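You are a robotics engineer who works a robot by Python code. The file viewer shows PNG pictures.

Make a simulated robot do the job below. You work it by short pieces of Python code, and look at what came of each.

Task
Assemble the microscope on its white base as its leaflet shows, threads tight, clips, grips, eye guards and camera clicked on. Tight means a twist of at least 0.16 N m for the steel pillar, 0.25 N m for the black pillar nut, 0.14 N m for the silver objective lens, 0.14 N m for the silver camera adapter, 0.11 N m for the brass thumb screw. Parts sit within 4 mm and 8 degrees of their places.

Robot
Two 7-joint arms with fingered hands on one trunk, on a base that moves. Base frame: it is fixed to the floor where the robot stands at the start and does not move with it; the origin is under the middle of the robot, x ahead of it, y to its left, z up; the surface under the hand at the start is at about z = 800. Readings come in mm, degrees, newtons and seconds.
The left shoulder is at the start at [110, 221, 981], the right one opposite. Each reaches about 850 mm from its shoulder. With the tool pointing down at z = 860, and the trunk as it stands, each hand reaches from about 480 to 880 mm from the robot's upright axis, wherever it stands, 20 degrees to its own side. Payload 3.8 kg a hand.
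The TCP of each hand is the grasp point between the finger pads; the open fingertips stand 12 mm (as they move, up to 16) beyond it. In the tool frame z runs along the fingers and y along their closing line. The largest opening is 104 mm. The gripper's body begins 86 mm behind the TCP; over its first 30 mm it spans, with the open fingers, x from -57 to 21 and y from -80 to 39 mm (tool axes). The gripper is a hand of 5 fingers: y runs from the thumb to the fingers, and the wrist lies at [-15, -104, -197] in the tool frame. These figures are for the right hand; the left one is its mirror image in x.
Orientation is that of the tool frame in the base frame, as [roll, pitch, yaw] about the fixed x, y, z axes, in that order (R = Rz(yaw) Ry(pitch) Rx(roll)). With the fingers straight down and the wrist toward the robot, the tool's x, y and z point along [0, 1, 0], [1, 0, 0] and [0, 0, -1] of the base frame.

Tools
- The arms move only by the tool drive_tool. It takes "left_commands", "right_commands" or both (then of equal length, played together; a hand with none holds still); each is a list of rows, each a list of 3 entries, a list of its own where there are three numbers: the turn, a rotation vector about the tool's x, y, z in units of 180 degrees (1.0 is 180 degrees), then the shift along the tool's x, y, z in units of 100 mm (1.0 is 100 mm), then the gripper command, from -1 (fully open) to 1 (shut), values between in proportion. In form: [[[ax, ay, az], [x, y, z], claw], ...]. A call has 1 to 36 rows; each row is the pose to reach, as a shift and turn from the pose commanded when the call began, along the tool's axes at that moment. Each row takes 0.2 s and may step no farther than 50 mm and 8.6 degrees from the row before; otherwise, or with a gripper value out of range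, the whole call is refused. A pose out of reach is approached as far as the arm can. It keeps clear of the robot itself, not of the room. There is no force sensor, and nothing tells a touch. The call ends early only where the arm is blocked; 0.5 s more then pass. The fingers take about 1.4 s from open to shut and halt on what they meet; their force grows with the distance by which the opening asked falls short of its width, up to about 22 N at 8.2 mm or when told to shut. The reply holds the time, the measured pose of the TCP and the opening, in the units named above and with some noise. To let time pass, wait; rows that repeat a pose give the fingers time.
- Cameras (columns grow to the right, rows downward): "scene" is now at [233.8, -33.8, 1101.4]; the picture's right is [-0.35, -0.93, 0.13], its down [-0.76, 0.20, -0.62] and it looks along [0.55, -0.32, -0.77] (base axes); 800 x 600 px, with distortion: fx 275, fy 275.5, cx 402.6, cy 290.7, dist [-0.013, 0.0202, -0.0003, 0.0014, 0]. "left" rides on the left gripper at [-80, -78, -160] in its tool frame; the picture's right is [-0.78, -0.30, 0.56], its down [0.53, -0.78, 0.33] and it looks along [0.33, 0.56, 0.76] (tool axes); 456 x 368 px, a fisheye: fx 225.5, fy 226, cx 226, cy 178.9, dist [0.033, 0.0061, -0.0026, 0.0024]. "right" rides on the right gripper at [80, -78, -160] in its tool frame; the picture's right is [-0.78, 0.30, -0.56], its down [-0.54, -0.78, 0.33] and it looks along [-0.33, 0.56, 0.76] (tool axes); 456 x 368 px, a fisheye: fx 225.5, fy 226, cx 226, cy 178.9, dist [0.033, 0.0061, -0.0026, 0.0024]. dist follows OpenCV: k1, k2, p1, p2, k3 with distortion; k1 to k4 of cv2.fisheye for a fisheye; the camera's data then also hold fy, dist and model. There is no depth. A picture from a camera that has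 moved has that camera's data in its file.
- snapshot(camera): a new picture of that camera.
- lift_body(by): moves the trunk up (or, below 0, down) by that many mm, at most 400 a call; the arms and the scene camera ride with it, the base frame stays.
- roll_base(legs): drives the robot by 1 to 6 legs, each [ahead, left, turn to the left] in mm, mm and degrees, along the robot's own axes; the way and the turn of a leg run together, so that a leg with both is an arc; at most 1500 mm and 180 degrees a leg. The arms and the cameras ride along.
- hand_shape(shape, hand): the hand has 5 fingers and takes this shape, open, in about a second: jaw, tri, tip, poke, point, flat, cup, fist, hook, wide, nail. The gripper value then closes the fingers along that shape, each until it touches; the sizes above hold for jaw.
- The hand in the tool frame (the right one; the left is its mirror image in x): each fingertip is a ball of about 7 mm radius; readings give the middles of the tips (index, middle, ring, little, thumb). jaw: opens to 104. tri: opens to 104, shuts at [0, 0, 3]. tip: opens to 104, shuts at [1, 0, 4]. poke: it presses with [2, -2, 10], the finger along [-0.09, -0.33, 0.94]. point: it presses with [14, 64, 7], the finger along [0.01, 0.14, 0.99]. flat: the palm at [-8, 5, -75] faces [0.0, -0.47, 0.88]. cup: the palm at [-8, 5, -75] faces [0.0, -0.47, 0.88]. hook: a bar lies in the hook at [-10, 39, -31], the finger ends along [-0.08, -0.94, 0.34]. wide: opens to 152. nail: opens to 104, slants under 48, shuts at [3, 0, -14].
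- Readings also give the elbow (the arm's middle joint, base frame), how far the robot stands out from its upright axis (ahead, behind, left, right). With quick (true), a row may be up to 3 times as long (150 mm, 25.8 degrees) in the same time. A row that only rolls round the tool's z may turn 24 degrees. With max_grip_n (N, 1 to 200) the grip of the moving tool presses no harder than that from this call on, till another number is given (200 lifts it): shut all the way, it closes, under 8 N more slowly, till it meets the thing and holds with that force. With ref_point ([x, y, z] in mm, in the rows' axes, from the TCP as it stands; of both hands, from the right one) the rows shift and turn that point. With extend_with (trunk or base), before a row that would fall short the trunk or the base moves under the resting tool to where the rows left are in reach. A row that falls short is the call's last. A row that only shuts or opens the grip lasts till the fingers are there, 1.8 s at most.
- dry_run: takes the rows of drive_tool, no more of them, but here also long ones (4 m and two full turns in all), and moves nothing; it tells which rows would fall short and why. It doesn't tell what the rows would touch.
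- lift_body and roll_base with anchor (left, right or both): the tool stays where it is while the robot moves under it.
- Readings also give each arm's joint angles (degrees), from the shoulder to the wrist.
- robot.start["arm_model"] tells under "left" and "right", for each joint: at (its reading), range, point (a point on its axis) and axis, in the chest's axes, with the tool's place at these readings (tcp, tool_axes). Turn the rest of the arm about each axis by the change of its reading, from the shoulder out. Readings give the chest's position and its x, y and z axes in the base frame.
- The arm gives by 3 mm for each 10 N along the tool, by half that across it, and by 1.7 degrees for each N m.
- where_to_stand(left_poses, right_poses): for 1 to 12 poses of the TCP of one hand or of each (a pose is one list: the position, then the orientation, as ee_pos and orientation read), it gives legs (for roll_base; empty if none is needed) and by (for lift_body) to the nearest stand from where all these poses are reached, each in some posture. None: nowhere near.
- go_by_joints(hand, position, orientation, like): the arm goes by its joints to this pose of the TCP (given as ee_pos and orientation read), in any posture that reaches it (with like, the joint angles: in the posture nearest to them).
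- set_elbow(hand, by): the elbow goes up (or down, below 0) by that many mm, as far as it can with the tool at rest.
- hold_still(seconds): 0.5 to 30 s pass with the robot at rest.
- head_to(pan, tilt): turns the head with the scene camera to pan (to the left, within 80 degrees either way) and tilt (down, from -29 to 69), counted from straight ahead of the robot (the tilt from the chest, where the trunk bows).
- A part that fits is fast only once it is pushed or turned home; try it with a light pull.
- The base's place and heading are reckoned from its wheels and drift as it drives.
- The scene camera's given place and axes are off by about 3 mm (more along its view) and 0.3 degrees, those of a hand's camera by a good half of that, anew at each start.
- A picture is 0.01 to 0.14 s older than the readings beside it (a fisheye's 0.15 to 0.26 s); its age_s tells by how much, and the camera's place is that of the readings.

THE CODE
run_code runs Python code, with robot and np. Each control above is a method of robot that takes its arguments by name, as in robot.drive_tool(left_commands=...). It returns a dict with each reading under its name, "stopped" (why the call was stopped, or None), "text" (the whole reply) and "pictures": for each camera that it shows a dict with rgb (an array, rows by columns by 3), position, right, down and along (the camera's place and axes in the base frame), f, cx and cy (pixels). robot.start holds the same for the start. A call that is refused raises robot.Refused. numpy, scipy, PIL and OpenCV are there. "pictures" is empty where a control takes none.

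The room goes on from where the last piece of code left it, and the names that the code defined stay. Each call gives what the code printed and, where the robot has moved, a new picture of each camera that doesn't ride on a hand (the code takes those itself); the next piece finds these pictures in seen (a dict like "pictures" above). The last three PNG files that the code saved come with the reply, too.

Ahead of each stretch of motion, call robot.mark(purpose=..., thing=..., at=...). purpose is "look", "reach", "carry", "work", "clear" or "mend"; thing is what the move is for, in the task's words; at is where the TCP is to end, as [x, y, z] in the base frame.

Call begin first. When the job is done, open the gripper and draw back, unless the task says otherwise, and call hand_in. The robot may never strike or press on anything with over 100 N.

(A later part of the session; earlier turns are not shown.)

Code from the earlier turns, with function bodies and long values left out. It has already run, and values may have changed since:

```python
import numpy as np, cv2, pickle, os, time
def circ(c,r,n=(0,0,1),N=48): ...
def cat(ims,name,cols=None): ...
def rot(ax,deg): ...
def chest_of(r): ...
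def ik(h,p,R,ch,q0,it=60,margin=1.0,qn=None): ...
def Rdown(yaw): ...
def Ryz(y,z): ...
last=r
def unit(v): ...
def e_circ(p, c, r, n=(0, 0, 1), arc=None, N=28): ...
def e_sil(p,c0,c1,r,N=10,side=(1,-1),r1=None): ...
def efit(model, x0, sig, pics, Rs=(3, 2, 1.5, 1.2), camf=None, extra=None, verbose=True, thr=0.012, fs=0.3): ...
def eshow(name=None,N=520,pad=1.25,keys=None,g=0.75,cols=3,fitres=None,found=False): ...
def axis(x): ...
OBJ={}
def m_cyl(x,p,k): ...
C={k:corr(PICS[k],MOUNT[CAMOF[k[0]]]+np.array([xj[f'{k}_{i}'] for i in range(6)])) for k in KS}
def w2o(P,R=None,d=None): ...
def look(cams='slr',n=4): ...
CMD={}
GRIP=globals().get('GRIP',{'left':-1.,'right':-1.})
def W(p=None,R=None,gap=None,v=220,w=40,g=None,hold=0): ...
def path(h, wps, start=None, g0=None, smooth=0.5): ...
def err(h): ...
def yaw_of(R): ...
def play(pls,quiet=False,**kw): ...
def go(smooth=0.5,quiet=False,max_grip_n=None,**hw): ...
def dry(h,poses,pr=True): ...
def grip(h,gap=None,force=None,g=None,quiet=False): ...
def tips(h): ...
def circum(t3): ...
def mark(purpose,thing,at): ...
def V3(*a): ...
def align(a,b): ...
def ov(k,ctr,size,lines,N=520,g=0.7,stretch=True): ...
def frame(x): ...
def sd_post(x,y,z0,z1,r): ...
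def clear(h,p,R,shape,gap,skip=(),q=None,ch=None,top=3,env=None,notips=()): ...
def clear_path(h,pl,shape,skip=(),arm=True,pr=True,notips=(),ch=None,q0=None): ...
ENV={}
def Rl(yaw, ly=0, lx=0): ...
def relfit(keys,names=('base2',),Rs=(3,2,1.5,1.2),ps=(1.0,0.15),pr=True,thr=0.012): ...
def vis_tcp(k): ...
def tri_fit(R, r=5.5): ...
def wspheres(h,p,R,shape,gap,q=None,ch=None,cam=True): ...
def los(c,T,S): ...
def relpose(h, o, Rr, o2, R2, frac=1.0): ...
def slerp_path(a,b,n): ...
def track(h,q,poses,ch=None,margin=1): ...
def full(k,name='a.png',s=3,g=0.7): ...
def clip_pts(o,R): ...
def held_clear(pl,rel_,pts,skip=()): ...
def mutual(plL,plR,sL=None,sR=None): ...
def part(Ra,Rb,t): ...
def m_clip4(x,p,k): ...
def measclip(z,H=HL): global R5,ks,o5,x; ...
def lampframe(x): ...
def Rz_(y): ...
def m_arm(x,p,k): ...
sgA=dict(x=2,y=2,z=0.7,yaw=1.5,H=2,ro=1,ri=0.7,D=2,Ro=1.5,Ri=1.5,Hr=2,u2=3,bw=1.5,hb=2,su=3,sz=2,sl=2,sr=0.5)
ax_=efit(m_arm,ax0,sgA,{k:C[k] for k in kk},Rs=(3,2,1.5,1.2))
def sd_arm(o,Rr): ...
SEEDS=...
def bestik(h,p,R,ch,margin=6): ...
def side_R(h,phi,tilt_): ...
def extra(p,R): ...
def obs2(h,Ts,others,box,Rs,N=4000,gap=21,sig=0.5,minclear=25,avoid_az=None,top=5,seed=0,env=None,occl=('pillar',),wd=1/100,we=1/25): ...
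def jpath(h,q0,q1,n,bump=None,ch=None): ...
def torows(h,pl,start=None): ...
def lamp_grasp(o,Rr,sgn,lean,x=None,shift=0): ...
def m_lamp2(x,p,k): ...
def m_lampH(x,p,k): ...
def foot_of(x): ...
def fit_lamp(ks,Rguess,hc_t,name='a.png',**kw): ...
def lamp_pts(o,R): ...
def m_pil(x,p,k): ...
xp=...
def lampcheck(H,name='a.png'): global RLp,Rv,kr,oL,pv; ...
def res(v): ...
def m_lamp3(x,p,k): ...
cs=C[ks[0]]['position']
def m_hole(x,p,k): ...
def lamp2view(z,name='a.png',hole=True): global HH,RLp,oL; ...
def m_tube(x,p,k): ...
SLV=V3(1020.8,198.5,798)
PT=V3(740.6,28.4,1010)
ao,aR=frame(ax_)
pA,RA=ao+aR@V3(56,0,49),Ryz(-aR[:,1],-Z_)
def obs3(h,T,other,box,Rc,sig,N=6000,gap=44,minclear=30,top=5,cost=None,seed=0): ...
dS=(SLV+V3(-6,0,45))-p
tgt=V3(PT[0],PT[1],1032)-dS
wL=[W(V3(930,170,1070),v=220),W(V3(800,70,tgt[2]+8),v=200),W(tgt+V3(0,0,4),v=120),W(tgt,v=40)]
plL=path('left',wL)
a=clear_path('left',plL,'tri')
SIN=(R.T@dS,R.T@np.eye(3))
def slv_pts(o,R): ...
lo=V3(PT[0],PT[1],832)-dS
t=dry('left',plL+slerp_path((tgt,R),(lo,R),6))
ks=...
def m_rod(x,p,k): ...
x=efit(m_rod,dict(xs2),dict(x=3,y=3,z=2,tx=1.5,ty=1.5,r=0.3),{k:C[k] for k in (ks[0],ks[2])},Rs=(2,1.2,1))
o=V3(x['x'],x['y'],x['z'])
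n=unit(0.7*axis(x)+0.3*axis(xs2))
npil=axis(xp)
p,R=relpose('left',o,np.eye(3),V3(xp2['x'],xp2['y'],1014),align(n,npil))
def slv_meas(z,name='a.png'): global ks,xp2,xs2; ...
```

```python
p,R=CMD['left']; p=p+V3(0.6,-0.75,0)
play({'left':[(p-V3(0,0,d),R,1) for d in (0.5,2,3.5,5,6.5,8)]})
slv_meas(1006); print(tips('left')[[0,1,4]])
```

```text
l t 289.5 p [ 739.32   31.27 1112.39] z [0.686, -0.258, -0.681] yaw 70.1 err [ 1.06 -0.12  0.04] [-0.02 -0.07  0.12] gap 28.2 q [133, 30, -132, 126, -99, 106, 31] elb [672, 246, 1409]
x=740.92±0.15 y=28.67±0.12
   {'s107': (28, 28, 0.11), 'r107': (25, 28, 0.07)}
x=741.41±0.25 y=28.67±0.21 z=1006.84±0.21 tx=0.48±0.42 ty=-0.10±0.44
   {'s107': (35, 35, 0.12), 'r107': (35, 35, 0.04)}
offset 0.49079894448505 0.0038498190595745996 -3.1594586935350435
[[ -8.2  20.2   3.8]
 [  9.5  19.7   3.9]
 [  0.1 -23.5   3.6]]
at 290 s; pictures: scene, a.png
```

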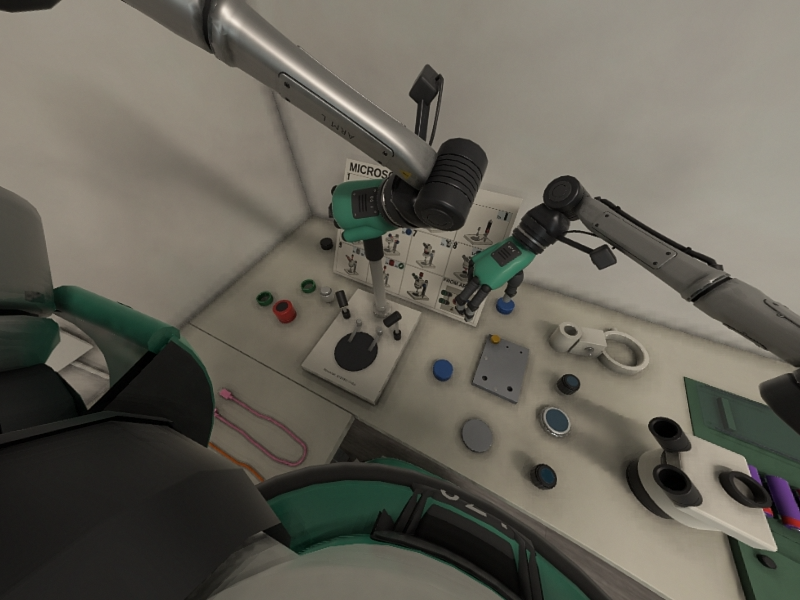

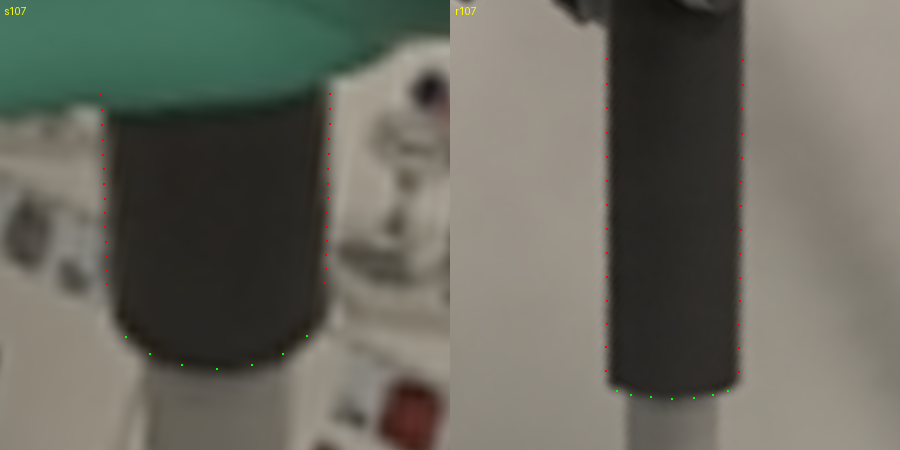

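```python
p,R=CMD['left']
go(left=[W(p+V3(-0.5,0,-30),v=30)],smooth=0.3)
k=look('r',4)[0]; relfit([k],names=('base2','blue1','holder'),pr=False)
x=efit(m_rod,dict(x=740.9,y=28.7,z=976.8,r=17.55,h=119,tx=0.2,ty=0,rng=(3,85),bot=1),dict(x=0.5,y=0.5,z=3),{k:C[k]},Rs=(3,2,1.2,1))
if abs(x['z']-976.8)<2 and abs(err('left')[0][2])<3:
    pl=path('left',[W(p+V3(-1.5,-0.2,-160),v=70),W(p+V3(-1.6,-0.2,-172),v=25)],smooth=0.4); clear_path('left',pl,'tri',notips=('pillar',))
    play({'left':pl})
ks=look('slr',6); relfit([ks[0]],names=('base2','holder','ep2','blue1','arm'),pr=False); relfit([ks[2]],names=('base2','blue1','holder'),pr=False); relfit([ks[1]],names=('base2','lampR','cam'),pr=False)
c=V3(740.2,28.2,832)
cat([ov(k,c+V3(0,0,85),230,[circ(c,17.4),circ(c+V3(0,0,119),17.4),circ(PT,12.4)],N=520) for k in ks],'a.png');print(tips('left')[[0,1,4]])
```

```text
l t 291.1 p [ 737.62   30.56 1083.09] z [0.686, -0.258, -0.681] yaw 70.1 err [-0.13 -0.83  0.74] [-0.02 -0.07  0.12] gap 28.2 q [129, 28, -133, 125, -101, 104, 35] elb [680, 232, 1395]
x=740.99±0.32 y=28.67±0.37 z=978.74±0.27
   {'r108': (35, 35, 0.12)}
left clear [(0.7, 'pillar', 'index', 8), (33.1, 'lampR', 'little', 13), (47.0, 'lampL', 'middle', 13), (87.4, 'clipR', 'little', 13), (92.2, 'base', 'tipM', 13)] ik 0.0 rows 14
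l t 294.2 p [735.43  30.45 939.09] z [0.686, -0.258, -0.681] yaw 70.1 err [-1.23 -0.74 -1.26] [-0.02 -0.07  0.12] gap 28.1 q [109, 19, -141, 114, -112, 97, 47] elb [686, 168, 1310]
[[ -8.2  20.2   3.8]
 [  9.5  19.7   3.9]
 [  0.1 -23.5   3.6]]
at 294 s; pictures: scene, a.png
```

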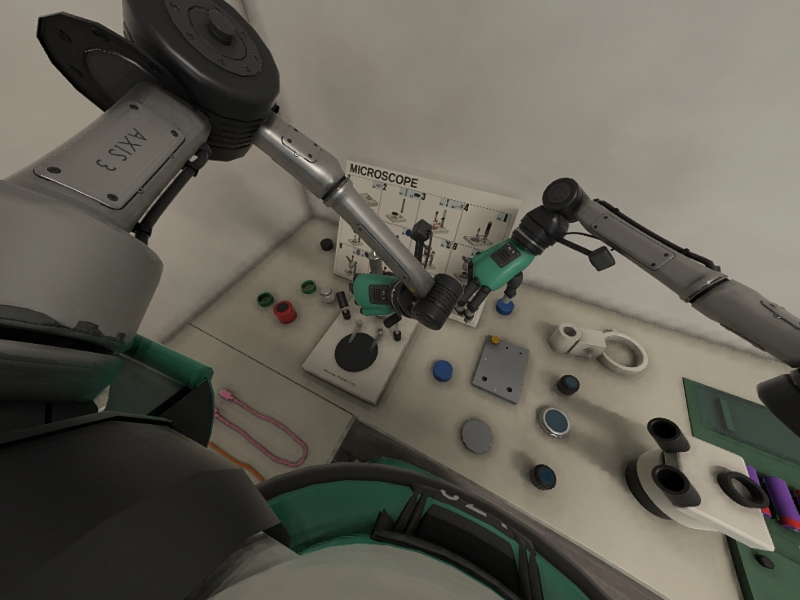

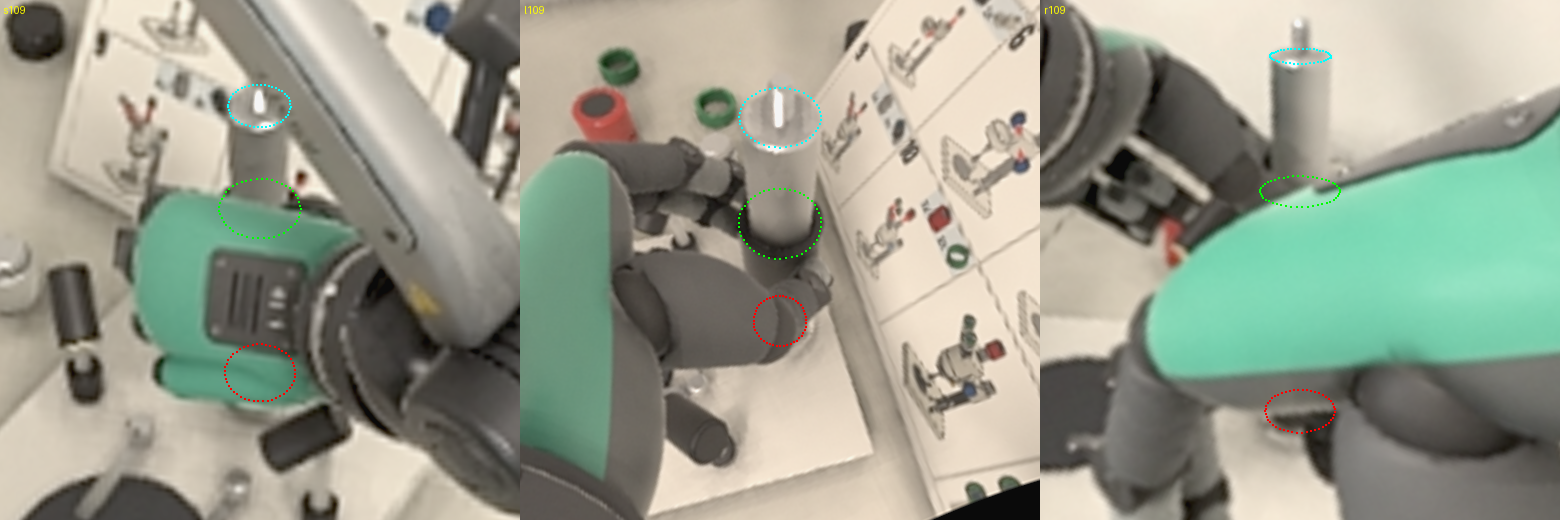

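```python
p,R=CMD['left']
play({'left':[(p-V3(0,0,2),R,1),(p-V3(0,0,3.8),R,1)]})
kl=look('l',4)[0]; relfit([kl],names=('base2','lampR','cam'),pr=False); print(vis_tcp(kl)[0]-CMD['left'][0], vis_tcp(ks[1])[0]-p)
mark('clear','sleeve',p-R[:,2]*50)
grip('left',gap=52)
ENV['sleeve']=sd_post(740.3,28.3,832,951,17.5)
# nut
def m_nut(x,p,k): return m_cyl(x,p,k)
xn=efit(m_cyl,dict(x=1054,y=110,z=798.5,h=17,r=18.3,ns=0),dict(x=3,y=3,z=1,h=2,r=1),{k:C[k] for k in ('l82','l101','l102','l103','s93','r96','s65')},Rs=(4,2.5,1.5,1.2)); eshow('a.png',N=220,cols=7)
NUT=V3(xn['x'],xn['y'],xn['z']); ENV['nut']=sd_post(NUT[0],NUT[1],798,NUT[2]+xn['h'],18.7)
ch=chest_of(last); p,R=CMD['left']
for yw in (-15,0,15):
    RN=Rdown(yw); g_,off,_=tri_fit(RN,18.5); pN=NUT+V3(0,0,11)+off
    wL=[W(p-R[:,2]*40+V3(0,0,0),v=70),W(V3(740,150,1010),part(R,RN,0.25),v=160),W(V3(930,170,960),part(R,RN,0.8),v=220),W(pN+V3(0,0,55),RN,v=200,gap=56)]
    plL=path('left',wL); clear_path('left',plL,'tri'); print(yw,clear('left',pN,RN,'tri',56,skip=('nut','desk')))
    t=dry('left',plL+[(pN,RN)])
    if 'every row' in t: break
pR,RR=CMD['right']
plR=path('right',[W(V3(540,-270,935),part(RR,RA,0.5),v=160),W(pA+V3(0,0,45),RA,v=160,gap=64)],g0=-1); clear_path('right',plR,'jaw'); dry('right',plR+[(pA,RA)])
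```

```text
l t 294.8 p [736.73  29.76 938.29] z [0.687, -0.257, -0.679] yaw 70.2 err [ 0.07 -1.43  1.74] [ 0.01 -0.18  0.19] gap 28.0 q [108, 19, -141, 114, -112, 97, 47] elb [685, 167, 1305]
[-1.02 -0.86  2.14] [-0.96 -1.51  0.3 ]
l t 296.5 p [736.23  30.45 935.19] z [0.685, -0.257, -0.682] yaw 70.1 err [-0.43 -0.74 -1.36] [0.07 0.01 0.09] gap 51.9 q [108, 19, -141, 114, -112, 96, 47] elb [684, 165, 1307]
x=1056.86±0.16 y=109.46±0.10 z=797.61±0.30 h=17.70±0.38 r=18.79±0.10
   {'l82': (28, 28, 0.29), 'l101': (28, 28, 0.3), 'l102': (28, 28, 0.18), 'l103': (26, 28, 0.61), 's93': (28, 28, 0.15), 'r96': (24, 28, 0.36), 's65': (26, 28, 0.29)}
left clear [(8.4, 'sleeve', 'tipT', 0), (13.6, 'pillar', 'tipT', 0), (30.7, 'leaflet', 'cam', 19), (31.3, 'lampR', 'little', 0), (32.0, 'lampL', 'middle', 0)] ik 5.1 rows 20
-15 [(5.1, 'leaflet', 'cam'), (78.4, 'wall', 'middle'), (108.2, 'g2', 'thumb')]
left dry: left hand would fall short: row 8, 9 (row 8: joint 3, 4 at its end (1 is at the shoulder); short by 12.0 mm and 3.0 degrees; another posture of the arm reaches the last pose; with extend_with the robot looks for a place from which the rows are in reach)
left clear [(3.1, 'leaflet', 'cam', 19), (8.4, 'sleeve', 'tipT', 0), (13.6, 'pillar', 'tipT', 0), (31.2, 'lampR', 'little', 0), (31.9, 'lampL', 'middle', 0)] ik 0.1 rows 20
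0 [(-22.6, 'leaflet', 'cam'), (84.7, 'wall', 'index'), (112.7, 'g2', 'thumb')]
left dry: every row is in reach
right clear [(10.0, 'wall', 'wrist', 10), (33.7, 'arm', 'tipM', 10), (57.3, 'leaflet', 'tipT', 0), (66.8, 'ep2', 'tipI', 7), (80.2, 'desk', 'tipM', 10)] ik 4.2 rows 11
right dry: right hand would fall short: row 11, 12 (row 11: joint 7 at its end (1 is at the shoulder); short by 8.0 mm and 2.0 degrees; the last pose is in reach with the trunk moved by -150.0 mm; with extend_with the robot looks for a place from which the rows are in reach)
at 296 s; pictures: scene, a.png
```

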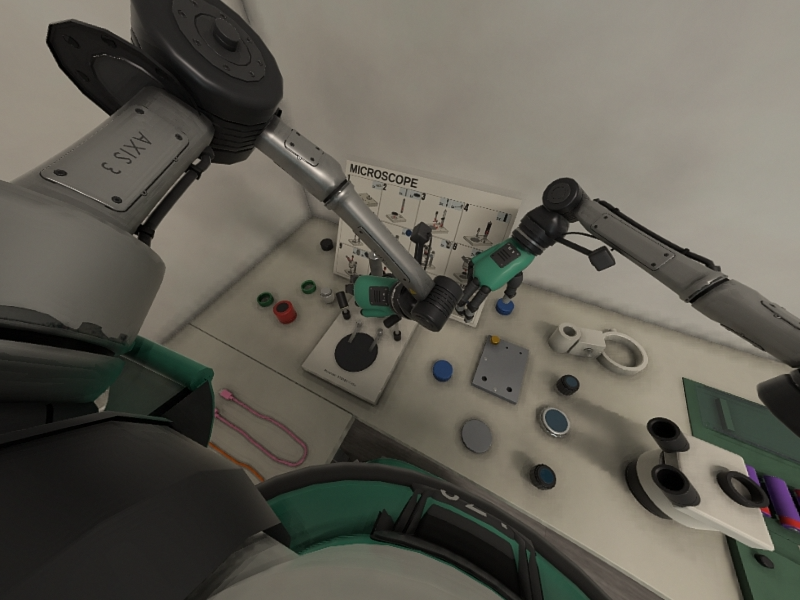

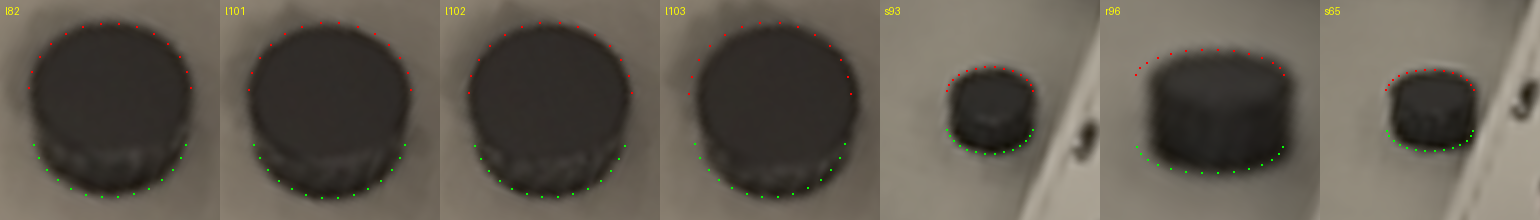

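```python
def arm_grasp(o,Rr,zc=42):
    a,b,n=Rr.T; R=Ryz(-a,-n)
    # index and middle straddle the round boss, the thumb meets the block's end face
    uf=-np.sqrt(29.3**2-8.7**2); ut=70.5+7
    return o+a*((uf+ut)/2-0.5)+n*(zc+3.3),R
pA,RA=arm_grasp(ao,aR); print(yaw_of(RA),clear('right',pA,RA,'tri',104,top=4))
pHi,RHi=arm_grasp(V3(PT[0],PT[1],1032),Rz_(133.4)); pLo,_=arm_grasp(V3(PT[0],PT[1],951),Rz_(133.4))
plR=path('right',[W(V3(535,-280,935),part(RR,RA,0.6),v=160),W(pA+V3(0,0,45),RA,v=160,gap=104)]); clear_path('right',plR,'tri')
seq=plR+[(pA,RA),(pA+V3(0,0,120),RA)]+slerp_path((pA+V3(0,0,120),RA),(pHi,RHi),8)+[(pLo,RHi)]
dry('right',seq)
q,e=track('right',np.array(last['right_joint angles']),seq[:-1]); print(q.round(),e,los(cs,PT,wspheres('right',pHi,RHi,'tri',91,q=q)),los(cs,PT-V3(0,0,50),wspheres('right',pHi,RHi,'tri',91,q=q)))
for yw in (-60,-45,-35,-25):
  for ly,lx in ((0,0),(-8,0),(0,8),(0,-8)):
    RN=Rl(yw,ly,lx); g_,off,dz=tri_fit(RN,18.7); pN=NUT+V3(0,0,11.5)+off
    e,q=bestik('left',pN,RN,ch,3); print(yw,ly,lx,round(e,1),q[3].round(),dz.round(1),clear('left',pN,RN,'tri',54,q=q,skip=('nut','desk'),top=1))
```

```text
55.11138981716497 [(-2.1, 'arm', 'index'), (31.5, 'desk', 'tipM'), (46.7, 'holder', 'tipI'), (76.5, 'wall', 'wrist')]
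right clear [(22.6, 'arm', 'tipM', 9), (57.7, 'leaflet', 'little', 2), (76.5, 'desk', 'tipM', 9), (76.5, 'wall', 'wrist', 9), (78.7, 'holder', 'tipI', 9)] ik 0.1 rows 10
right dry: right hand would fall short: row 19, 20, 21 (row 19: the arm would meet the other arm; short by 4.0 mm and 1.0 degrees; the last pose is in reach with the trunk moved by -250.0 mm; with extend_with the robot looks for a place from which the rows are in reach)
[  84.  -20.  -79.   74.   40. -102.   87.] 0.06692945775148548 36.411599522775504 47.87564796404484
-60 0 0 23.5 22.0 [-0.5 -0.3  0.7] [(64.8, 'wall', 'middle')]
-60 -8 0 0.0 17.0 [ 0.7 -1.5  0.7] [(55.2, 'leaflet', 'palm')]
-60 0 8 14.6 20.0 [ 1.9  2.1 -3.9] [(62.7, 'wall', 'wrist')]
-60 0 -8 34.9 20.0 [-2.8 -2.6  5.4] [(57.3, 'leaflet', 'cam')]
-45 0 0 0.0 17.0 [-0.5 -0.3  0.7] [(54.2, 'leaflet', 'cam')]
-45 -8 0 0.0 36.0 [ 0.7 -1.5  0.7] [(46.7, 'leaflet', 'cam')]
-45 0 8 0.0 35.0 [ 1.9  2.1 -3.9] [(64.9, 'leaflet', 'thumb')]
-45 0 -8 18.9 25.0 [-2.8 -2.6  5.4] [(37.1, 'leaflet', 'cam')]
-35 0 0 0.0 32.0 [-0.5 -0.3  0.7] [(39.4, 'leaflet', 'cam')]
-35 -8 0 0.0 40.0 [ 0.7 -1.5  0.7] [(28.4, 'leaflet', 'cam')]
-35 0 8 0.0 44.0 [ 1.9  2.1 -3.9] [(52.9, 'leaflet', 'cam')]
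-35 0 -8 11.1 5.0 [-2.8 -2.6  5.4] [(23.0, 'leaflet', 'cam')]
-25 0 0 0.0 39.0 [-0.5 -0.3  0.7] [(23.0, 'leaflet', 'cam')]
-25 -8 0 0.0 42.0 [ 0.7 -1.5  0.7] [(8.5, 'leaflet', 'cam')]
-25 0 8 0.0 49.0 [ 1.9  2.1 -3.9] [(35.3, 'leaflet', 'cam')]
-25 0 -8 3.2 6.0 [-2.8 -2.6  5.4] [(7.8, 'leaflet', 'cam')]
at 296 s; pictures: scene
```

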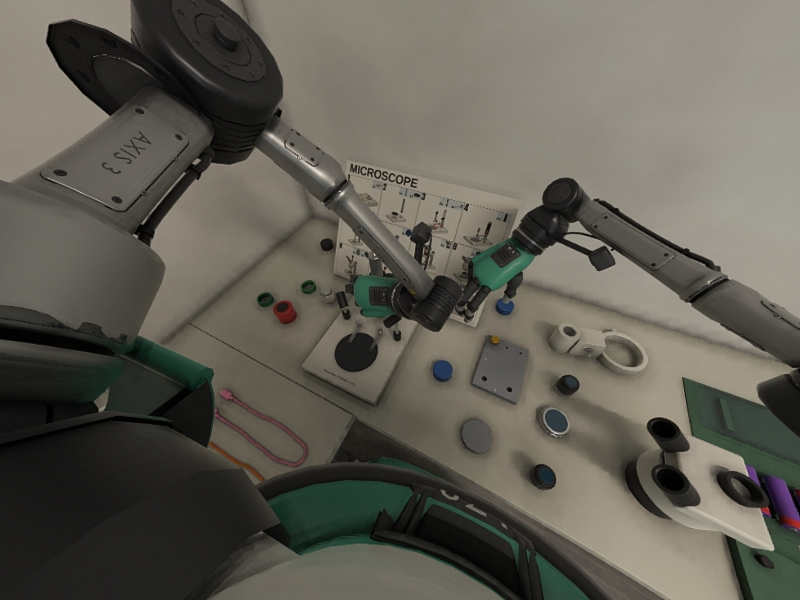

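```python
def arm_grasp(o,Rr,zc=48,tilt_=3.9):
    a,b,n=Rr.T; R=Ryz(-a,-n); R=rot(R[:,0],tilt_)@R
    if (R[:,1]@n)<0: R=rot(R[:,0],-2*tilt_)@R
    uf=-np.sqrt(29.3**2-8.7**2); ut=70.5+7
    return o+a*((uf+ut)/2-0.5)+n*zc-R[:,2]*3.3,R
pA,RA=arm_grasp(ao,aR); print([ (aR.T@(pA+RA@b-ao)).round(1) for b in (V3(8.7,59,3.9),V3(0,-60,2.7))],clear('right',pA,RA,'tri',104,top=2))
RN=Rdown(-33); g_,off,_=tri_fit(RN,18.7); pN=NUT+V3(0,0,11.5)+off; print(g_,off)
p,R=CMD['left']
for v1,f1,v2,f2 in ((V3(735,95,1040),0.08,V3(900,150,1010),0.5),(V3(750,110,1030),0.05,V3(900,160,990),0.6),(V3(720,70,1060),0.1,V3(880,120,1040),0.5)):
    wL=[W(p-R[:,2]*45,v=70),W(v1,part(R,RN,f1),v=160),W(v2,part(R,RN,f2),v=220),W(pN+V3(-10,8,75),RN,v=200,gap=56),W(pN+V3(0,0,45),v=90)]
    plL=path('left',wL); a=clear_path('left',plL[2:],'tri')
    t=dry('left',plL+[(pN,RN)])
    if 'every row' in t and a[0][0]>12: break
plR=path('right',[W(V3(535,-280,935),part(RR,RA,0.6),v=140),W(pA+V3(0,0,38),RA,v=120,gap=104)]); clear_path('right',plR,'tri'); mutual(plL,plR)
```

```text
[array([-34.6,  -8.7,  51.4]), array([84.2,  0. , 44.5])] [(1.8, 'arm', 'index'), (34.9, 'desk', 'tipT')]
34.88263840030695 [-0.22  0.14  3.73]
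left clear [(13.1, 'sleeve', 'tipI', 0), (14.3, 'pillar', 'tipT', 3), (35.2, 'nut', 'tipM', 21), (39.7, 'lampR', 'little', 0), (43.7, 'lampL', 'tipM', 0)] ik 2.2 rows 22
left dry: left hand would fall short: row 23, 24, 25 (row 23: joint 7 at its end (1 is at the shoulder); short by 6.0 mm and 0.0 degrees; another posture of the arm reaches the last pose; with extend_with the robot looks for a place from which the rows are in reach)
left clear [(9.0, 'pillar', 'tipT', 3), (13.6, 'sleeve', 'tipI', 0), (35.2, 'nut', 'tipM', 21), (40.4, 'lampR', 'little', 0), (44.4, 'lampL', 'tipM', 0)] ik 2.2 rows 22
left dry: left hand would fall short: row 23, 24, 25 (row 23: joint 7 at its end (1 is at the shoulder); short by 7.0 mm and 0.0 degrees; another posture of the arm reaches the last pose; with extend_with the robot looks for a place from which the rows are in reach)
left clear [(13.0, 'sleeve', 'tipI', 0), (17.3, 'pillar', 'tipI', 0), (35.2, 'nut', 'tipM', 21), (39.5, 'lampR', 'little', 0), (43.5, 'lampL', 'tipM', 0)] ik 2.2 rows 22
left dry: left hand would fall short: row 23, 24, 25 (row 23: joint 7 at its end (1 is at the shoulder); short by 6.0 mm and 0.0 degrees; another posture of the arm reaches the last pose; with extend_with the robot looks for a place from which the rows are in reach)
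right clear [(24.6, 'arm', 'tipT', 11), (56.9, 'leaflet', 'little', 3), (72.9, 'desk', 'tipT', 11), (73.4, 'wall', 'wrist', 11), (81.3, 'holder', 'tipI', 11)] ik 0.0 rows 12
mutual (79.6, 0, (np.int64(90), np.int64(0)))
at 296 s; pictures: scene
```

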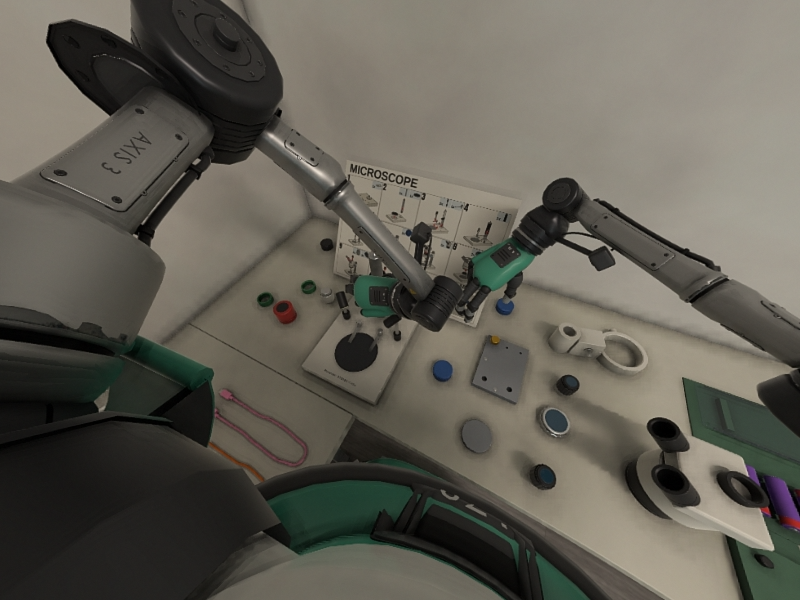

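```python
q=np.array(last['left_joint angles'])
for i,(pp_,RR_,g) in enumerate(plL+[(pN,RN,0)]):
    q,e=ik('left',*w2o(pp_,RR_),ch,q,margin=1)
    if i%3==0 or i==len(plL): print(i,q.round(),round(e,1))
def yrange(h,p,q,y0,Rf=Rdown,ch=None,margin=2):
    ch=ch or chest_of(last); out=[]
    for s in (-5,5):
        qq=q.copy(); y=y0
        while abs(y-y0)<330:
            q2,e=ik(h,*w2o(p,Rf(y+s)),ch,qq,it=40,margin=margin)
            if e>0.5: break
            qq=q2; y+=s
        out.append((y,qq.round().tolist()))
    return out
pS=V3(PT[0],PT[1],1025)
for s in SEEDS['left']:
    q,e=ik('left',*w2o(pS,Rdown(-30)),ch,s,it=100,margin=3)
    if e<0.3: print(q.round(),yrange('left',pS,q,-30))
for s in SEEDS['left']:
    q,e=ik('left',*w2o(pN,RN),ch,s,it=150,margin=3); print('nut',q.round(),round(e,1))
```

```text
0 [ 109.   19. -141.  115. -112.   97.   48.] 0.0
3 [ 112.   20. -139.  121. -109.  100.   50.] 0.0
6 [ 126.   28. -140.  134. -109.  101.   38.] 0.0
9 [ 133.   55. -146.  139. -133.   99.    1.] 0.0
12 [ 135.   82. -146.  131. -151.   79.  -48.] 0.0
15 [ 129.   81. -146.  111. -145.   52.  -76.] 0.0
18 [ 115.   64. -146.   83. -117.   24. -112.] 0.0
21 [  75.   56.  -97.   51.  -90.   30. -171.] 0.4
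24 [  65.   50.  -89.   42.  -95.   26. -171.] 11.3
[  15.   -6.    3.  132.  -12. -107.    2.] [(-260, [105.0, 37.0, -111.0, 87.0, 107.0, -113.0, -169.0]), (30, [22.0, -21.0, -4.0, 117.0, -63.0, -113.0, 43.0])]
[ 137.   63. -144.  132. -124.   62.  -91.] [(-75, [139.0, 76.0, -145.0, 124.0, -98.0, 40.0, -163.0]), (270, [138.0, 74.0, -145.0, 119.0, -77.0, 39.0, 167.0])]
[  15.   16.   -4.  132.    5. -108.   23.] [(-260, [105.0, 37.0, -111.0, 87.0, 107.0, -113.0, -169.0]), (30, [22.0, -21.0, -4.0, 117.0, -63.0, -113.0, 43.0])]
[ 128.   67. -134.  132. -126.   67.  -94.] [(-75, [132.0, 78.0, -137.0, 124.0, -99.0, 43.0, -163.0]), (270, [126.0, 77.0, -131.0, 119.0, -81.0, 43.0, 168.0])]
[ 62.  71. -64. 132.  46. -82.  72.] [(-260, [105.0, 37.0, -112.0, 87.0, 107.0, -113.0, -169.0]), (80, [128.0, 23.0, -143.0, 95.0, 119.0, -92.0, 170.0])]
[ 109.   72. -113.  132.   52.  -72.   81.] [(-260, [105.0, 37.0, -112.0, 87.0, 107.0, -113.0, -169.0]), (80, [128.0, 23.0, -143.0, 95.0, 119.0, -92.0, 170.0])]
nut [ 46.  25.  13.  34.  23. -48. -24.] 0.0
nut [  73.   50. -106.   43.  -85.   21. -169.] 12.9
nut [ 46.  34. -16.  34.  45. -43. -15.] 0.0
nut [  73.   50. -107.   43.  -85.   21. -169.] 13.2
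nut [ 57.  44. -63.  34.  79. -33.  -6.] 0.0
nut [  70.   46. -101.   34.  110.  -25.   -8.] 0.0
at 296 s; pictures: none, as the robot has not moved
```

```python
for yw,ly,lx in ((-24,0,4),(-20,3,5),(-15,6,6),(-10,10,6),(-5,12,6)):
    RN=Rl(yw,ly,lx); g_,off,dz=tri_fit(RN,18.7); pN=NUT+V3(0,0,11.8)+off
    wL=[W(p-R[:,2]*45,v=70),W(V3(720,70,1060),part(R,RN,0.1),v=160),W(V3(880,120,1040),part(R,RN,0.5),v=220),W(pN+V3(-10,8,75),RN,v=200,gap=56),W(pN+V3(0,0,42),v=90)]
    plL=path('left',wL); print(yw,ly,lx,dz.round(1),clear('left',pN,RN,'tri',54,skip=('nut',),top=2))
    t=dry('left',plL+[(pN,RN)])
    if 'every row' in t: break
clear_path('left',plL[2:],'tri')
```

```text
-24 0 4 [ 0.7  0.9 -1.6] [(0.7, 'desk', 'tipT'), (27.9, 'leaflet', 'cam')]
left dry: every row is in reach
left clear [(13.1, 'sleeve', 'tipI', 0), (17.3, 'pillar', 'tipI', 0), (31.5, 'nut', 'tipT', 20), (39.6, 'lampR', 'little', 0), (42.6, 'desk', 'tipT', 20)] ik 0.0 rows 21
at 296 s; pictures: scene
```

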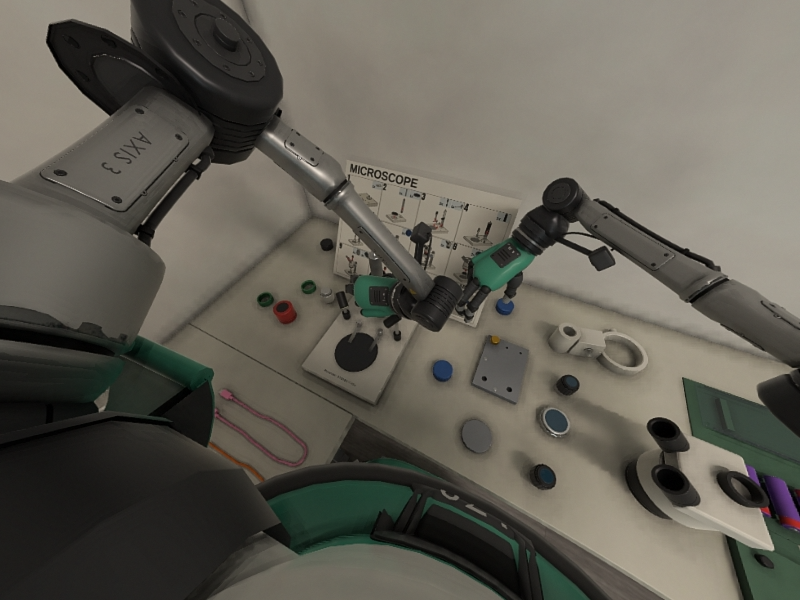

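```python
mark('reach','focus arm',pA)
play({'left':plL,'right':plR})
ks=look('slr',6); relfit([ks[0]],names=('base2','holder','ep2','blue1','lampL','lampR')); relfit([ks[2]],names=('holder','ep2','blue1','blue2','base2'))
cat([full(k,None,2) for k in ks[1:]],'a.png')
xsl=efit(m_rod,dict(x=740.3,y=28.3,z=832,r=17.5,h=119,tx=0,ty=0,rng=(10,110),top=1,toparc=(-60,60),bot=1),dict(x=0.5,y=0.5,z=2),{ks[0]:C[ks[0]]}); eshow('b.png',N=400)
```

```text
l t 301.6 p [1057.51  108.77  852.99] z [0.06, -0.029, -0.998] yaw -24.0 err [ 1.13 -0.88 -1.6 ] [-0.01  0.22  0.  ] gap 54.3 q [86, 53, -122, 54, -99, 20, -140] elb [723, 329, 1213]
r t 301.6 p [ 498.14 -348.22  887.29] z [0.036, 0.055, -0.998] yaw 55.3 err [-2.17 -0.07  0.82] [-0.03  0.14  0.19] gap 97.3 q [61, 41, -65, 62, 109, -78, -88] elb [164, -290, 1138]
s111 [ 0.45  1.08  0.36  0.1  -0.06  0.03] n 329 / 385 med 0.14
r111 [-1.87  1.83 -0.81 -0.06  0.02 -0.03] n 236 / 301 med 0.22
x=740.16±0.46 y=28.08±0.16 z=831.25±0.74
   {'s111': (41, 45, 0.13)}
at 303 s; pictures: scene, a.png, b.png
```

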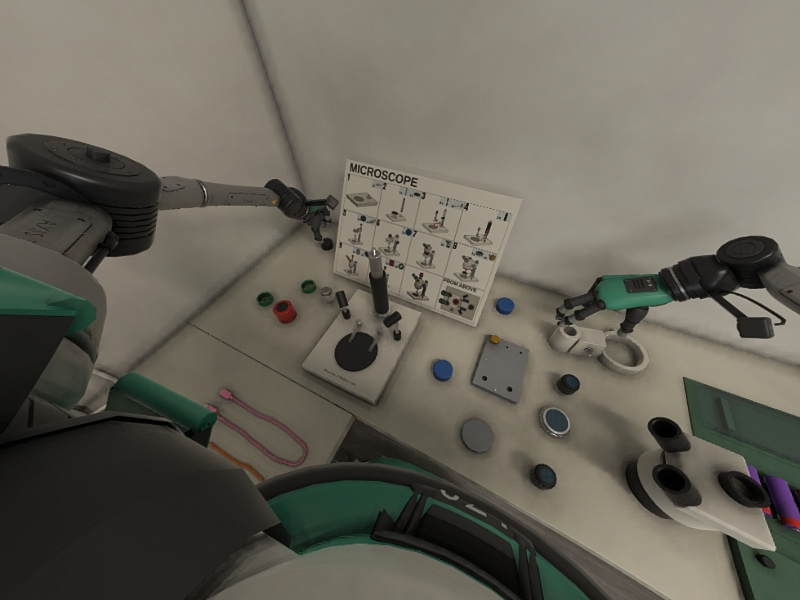

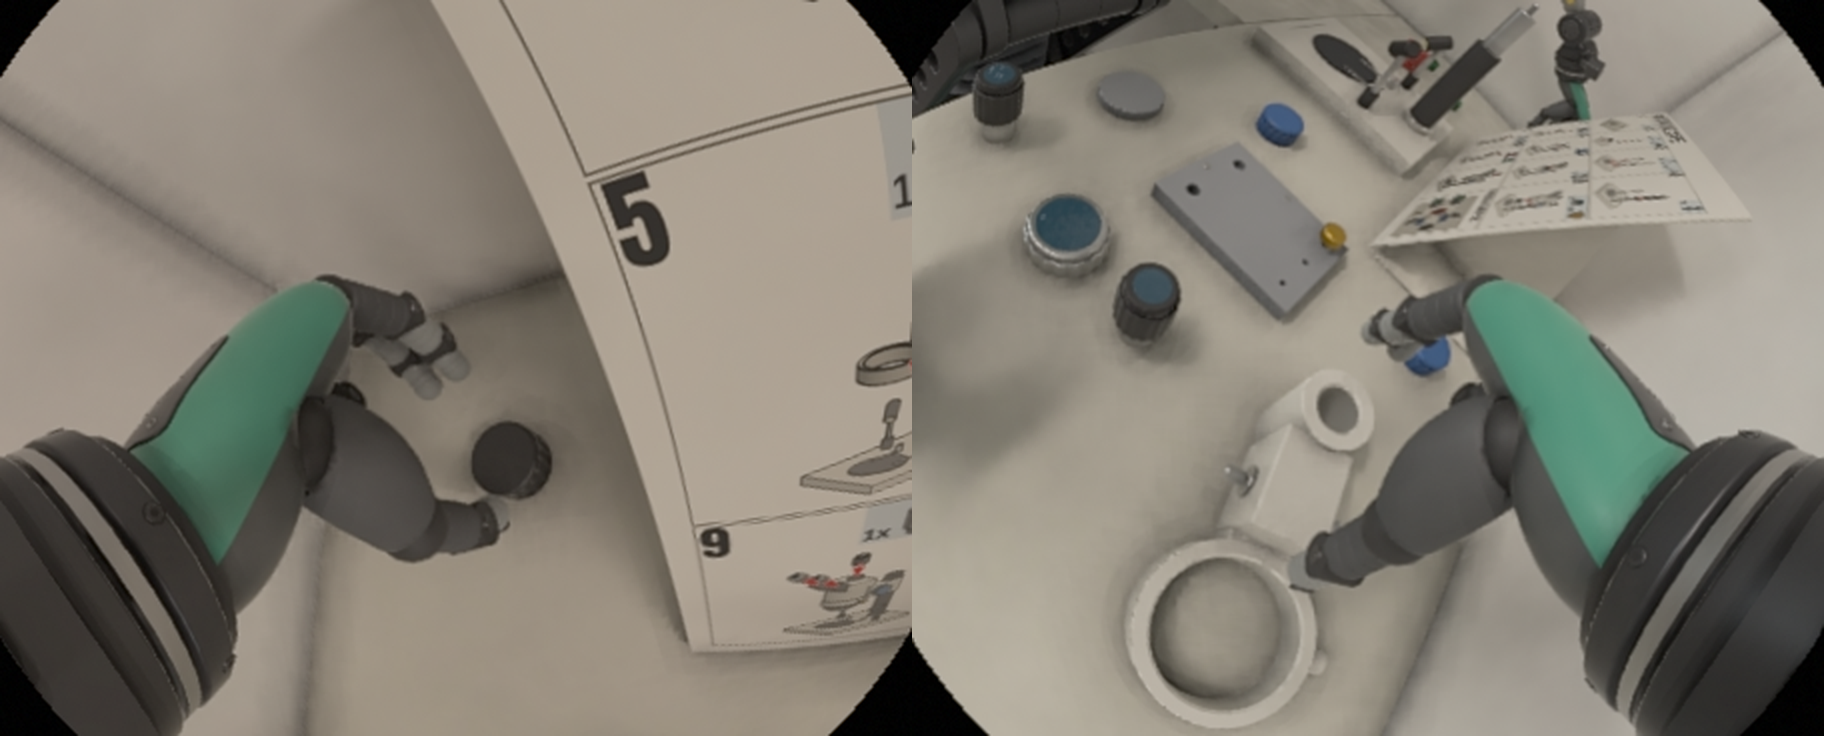

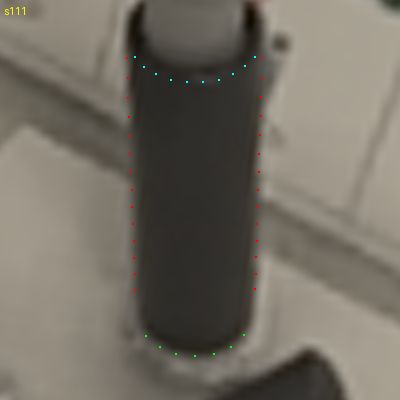

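```python
kr,kl=ks[2],ks[1]; print(tips('right')[[0,1,4]])
xa=efit(m_arm,dict(ax_,rarcr111=(-125,125),shaftr111=(-1,),bsiler111=1,bsider111=(-1,),bbotr111=0,blksider111=(-1,),blkendr111=0),sgA,{k:C[k] for k in ('r57','r58','r59','s65','s0',kr)},Rs=(3,2,1.5,1.2))
eshow('a.png',N=700,keys=[kr])
pv,Rv=vis_tcp(kr); offR=pv-CMD['right'][0]; print(offR)
x=efit(m_cyl,dict(xn),dict(x=2,y=2,z=0.8),{kl:C[kl]},Rs=(3,2,1.2)); eshow('b.png',N=300)
pv,Rv=vis_tcp(kl); offL=pv-CMD['left'][0]; print(offL); NUT2=V3(x['x'],x['y'],x['z'])
```

```text
[[  9.6  57.4   2.9]
 [ -8.9  58.1   4.1]
 [  0.2 -59.2   1.6]]
x=514.39±0.07 y=-327.87±0.10 z=797.31±0.14 yaw=-124.81±0.04 H=60.20±0.13 ro=22.28±0.05 ri=13.83±0.07 D=119.64±0.15 Ro=47.17±0.09 Ri=38.21±0.07 Hr=24.37±0.16 u2=70.73±0.23 bw=20.08±0.06 hb=53.26±0.17 su=48.94±0.21 sz=31.80±0.20 sl=32.90±0.15 sr=1.36±0.08
   {'r57': (129, 144, 0.22), 'r58': (120, 134, 0.22), 'r59': (77, 90, 0.16), 's65': (112, 118, 0.26), 's0': (108, 118, 0.22), 'r111': (95, 102, 0.27)}
[-2.39 -0.04  0.85]
x=1056.44±0.29 y=106.91±0.13 z=798.09±0.49
   {'l111': (28, 28, 0.09)}
[ 0.87 -1.61 -1.22]
at 303 s; pictures: a.png, b.png
```

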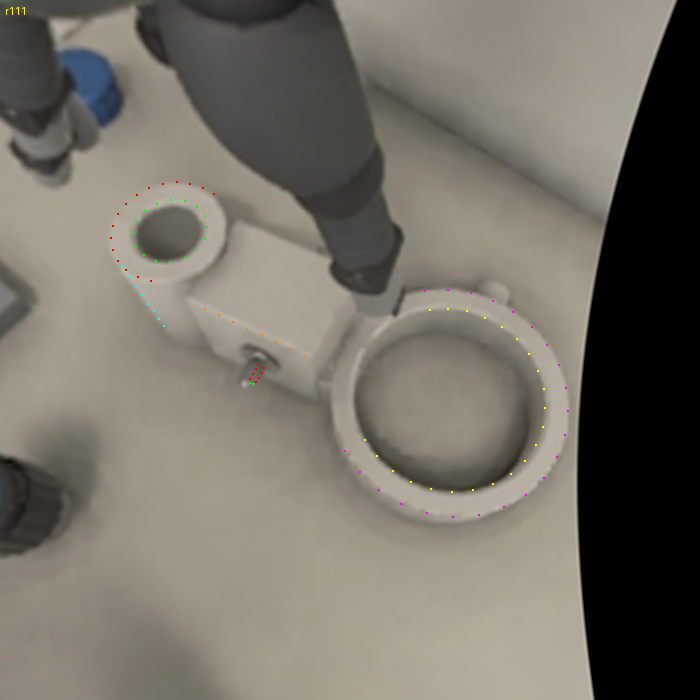

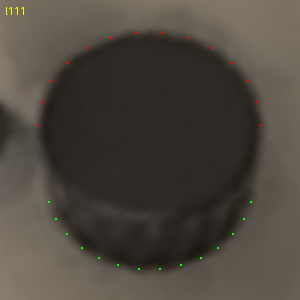

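```python
ax_=dict(ax_,**{k:xa[k] for k in sgA}); ax_['sr']=3; ao,aR=frame(ax_); OBJ['arm']=(m_arm,ax_,sgA,None)
pA,RA=arm_grasp(ao+V3(0,0,0.3),aR)
pN=NUT2+V3(0,0,11.6)+tri_fit(RN,18.7)[1]
go(right=[W(pA-offR+V3(0,0,18),RA,v=60),W(pA-offR,v=35)],left=[W(pN-offL+V3(0,0,18),gap=52,v=60),W(pN-offL,v=35)],smooth=0.4)
ks=look('slr',6); relfit([ks[0]],names=('base2','holder','ep2','blue1','lampL','lampR'),pr=False); relfit([ks[2]],names=('holder','ep2','blue1','base2'),pr=False)
kr,kl=ks[2],ks[1]
xr=efit(m_arm,dict(ax_,rarcr=(-125,125),shaftr=(),bsider=(-1,),bbot=0,blksider=(-1,),blkendr=0),dict(x=1,y=1,z=1,yaw=0.5),{kr:C[kr]},Rs=(2,1.5,1.2))
pv,Rv=vis_tcp(kr); o_,R_=frame(xr); print('balls in arm frame',[(R_.T@(pv+Rv@b-o_)).round(1) for b in tips('right')[[0,1,4]]])
x=efit(m_cyl,dict(x),dict(x=2,y=2,z=0.8),{kl:C[kl]},Rs=(3,2,1.2)); pv,Rv=vis_tcp(kl); print('nut',V3(x['x'],x['y'],x['z']+11.6)+tri_fit(RN,18.7)[1]-pv)
cat([ov(kr,pA,150,[],N=520),ov(ks[0],pA,150,[],N=520),ov(kl,pN,90,[],N=520)],'a.png')
```

```text
r t 307.1 p [ 503.83 -347.19  847.29] z [0.036, 0.055, -0.998] yaw 55.3 err [ 1.03  0.74 -0.76] [-0.03  0.14  0.11] gap 97.3 q [59, 36, -65, 55, 108, -76, -93] elb [179, -279, 1121]
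l t 307.1 p [1053.72  107.55  813.39] z [0.058, -0.033, -0.998] yaw -24.0 err [-1.37 -1.16 -0.7 ] [-0.28  0.35  0.  ] gap 51.1 q [79, 48, -120, 46, -94, 16, -144] elb [716, 307, 1184]
x=513.78±0.11 y=-327.38±0.08 z=798.79±0.14 yaw=-124.52±0.06
   {'r112': (71, 92, 0.19)}
balls in arm frame [array([-34.2,  -7.9,  51.2]), array([-34.9,  10.6,  50. ]), array([82.3,  1. , 44.7])]
x=1057.21±0.30 y=107.73±0.14 z=797.88±0.42
   {'l112': (26, 28, 0.14)}
nut [0.16 0.21 0.1 ]
at 309 s; pictures: scene, a.png
```

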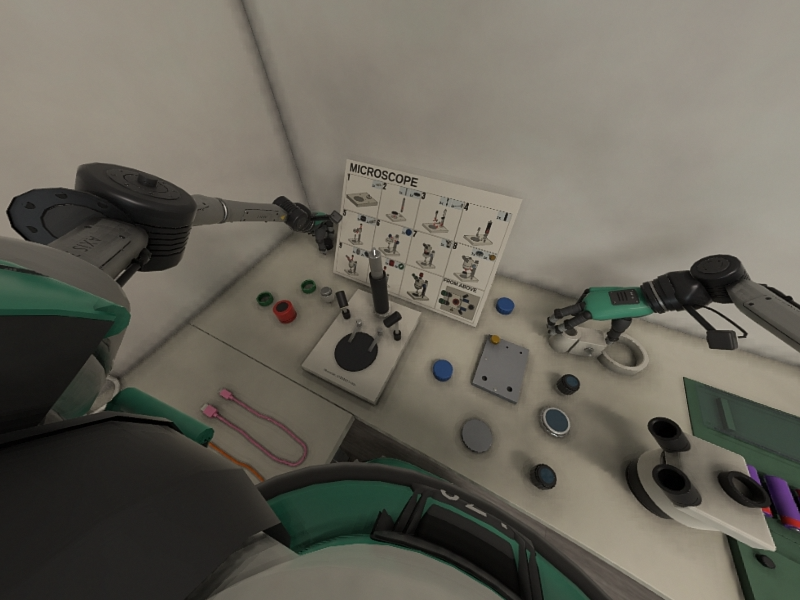

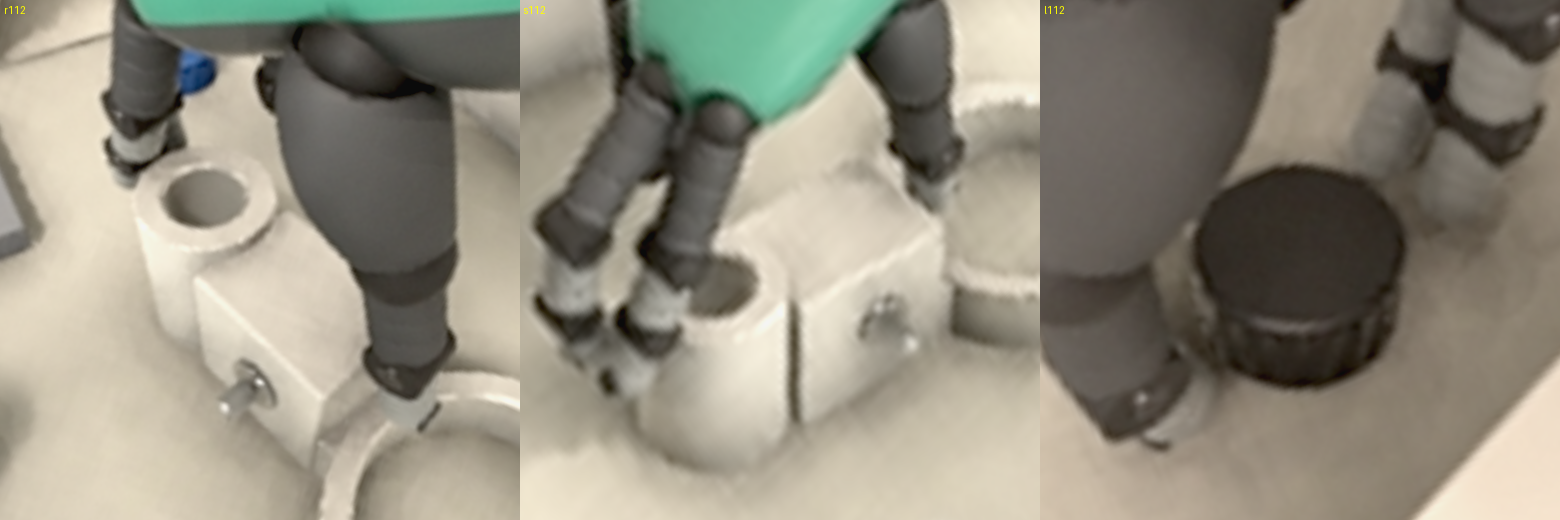

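```python
p,R=CMD['right']; p=p-aR[:,1]*1.0+aR[:,0]*0.7
play({'right':[(p,R,GRIP['right']),(p,R,1)]},max_grip_n=200); print(tips('right')[[0,1,4]])
grip('left',force=12); print(tips('left')[[0,1,4]],circum(tips('left')[[0,1,4]]))
mark('carry','focus arm',V3(724,46,1000))
pl_,Rl_=CMD['left']
go(right=[W(p+V3(0,0,8),v=15),W(p+V3(0,0,25),v=40)],left=[W(pl_+V3(0,0,8),v=15),W(pl_+V3(0,0,25),v=40)],smooth=0.4)
print(tips('right')[[0,1,4]],tips('left')[[0,1,4]])
ks=look('slr',6); relfit([ks[0]],names=('base2','holder','ep2','blue1','lampL','lampR'),pr=False); relfit([ks[2]],names=('holder','ep2','blue1','base2'),pr=False)
kr,kl=ks[2],ks[1]
XA=dict(ax_,rarcr=(-125,125),shaftr=(),shafts=(),bsider=(-1,),bbot=0,blksider=(-1,),blkendr=0,btops=0,bores=0,blksides=(-1,),blkends=0,bbots=1,bsils=0)
xr=efit(m_arm,dict(XA,z=ax_['z']+24),dict(x=2,y=2,z=3,yaw=1,tx=2,ty=2),{k:C[k] for k in (kr,ks[0])},Rs=(4,3,2,1.2)); eshow('a.png',N=600)
ov(kl,pN+V3(0,0,25),90,[],N=400).save('b.png')
```

```text
r t 312.1 p [ 502.33 -347.    848.09] z [0.037, 0.057, -0.998] yaw 55.2 err [0.75 0.94 0.04] [0.06 0.08 0.01] gap 91.8 q [59, 37, -65, 56, 108, -76, -93] elb [177, -281, 1124]
[[  9.6  55.5   3.7]
 [ -8.9  50.9   3.9]
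 [  0.  -53.7   3.3]]
l t 313.4 p [1053.72  107.65  813.59] z [0.058, -0.032, -0.998] yaw -23.9 err [-1.37 -1.06 -0.5 ] [-0.19  0.3   0.1 ] gap 31.9 q [79, 48, -120, 46, -94, 16, -144] elb [716, 307, 1184]
[[ -9.6  21.3   3.8]
 [  8.3  21.7   4.2]
 [ -0.1 -24.6   2.3]] (array([-0.15, -0.68]), np.float64(23.921918263189696))
r t 315.7 p [ 500.93 -346.7   872.39] z [0.039, 0.06, -0.997] yaw 55.3 err [-0.65  1.23 -0.66] [ 0.22 -0.03  0.11] gap 89.1 q [60, 39, -64, 60, 108, -77, -90] elb [169, -287, 1131]
l t 315.7 p [1054.22  106.85  836.89] z [0.058, -0.032, -0.998] yaw -23.9 err [-0.87 -1.86 -2.2 ] [-0.19  0.3   0.1 ] gap 29.9 q [83, 52, -122, 52, -99, 19, -140] elb [719, 318, 1203]
[[  9.1  52.6   5.5]
 [ -8.6  50.    4.8]
 [  0.1 -50.2   2.4]] [[ -9.1  20.    4.1]
 [  9.2  22.2   3.7]
 [  0.1 -23.5   2.7]]
x=514.82±0.20 y=-326.77±0.11 z=821.95±0.30 yaw=-124.22±0.11 tx=0.23±0.22 ty=0.05±0.17
   {'r113': (66, 92, 0.19), 's113': (62, 70, 0.46)}
at 316 s; pictures: scene, a.png, b.png
```

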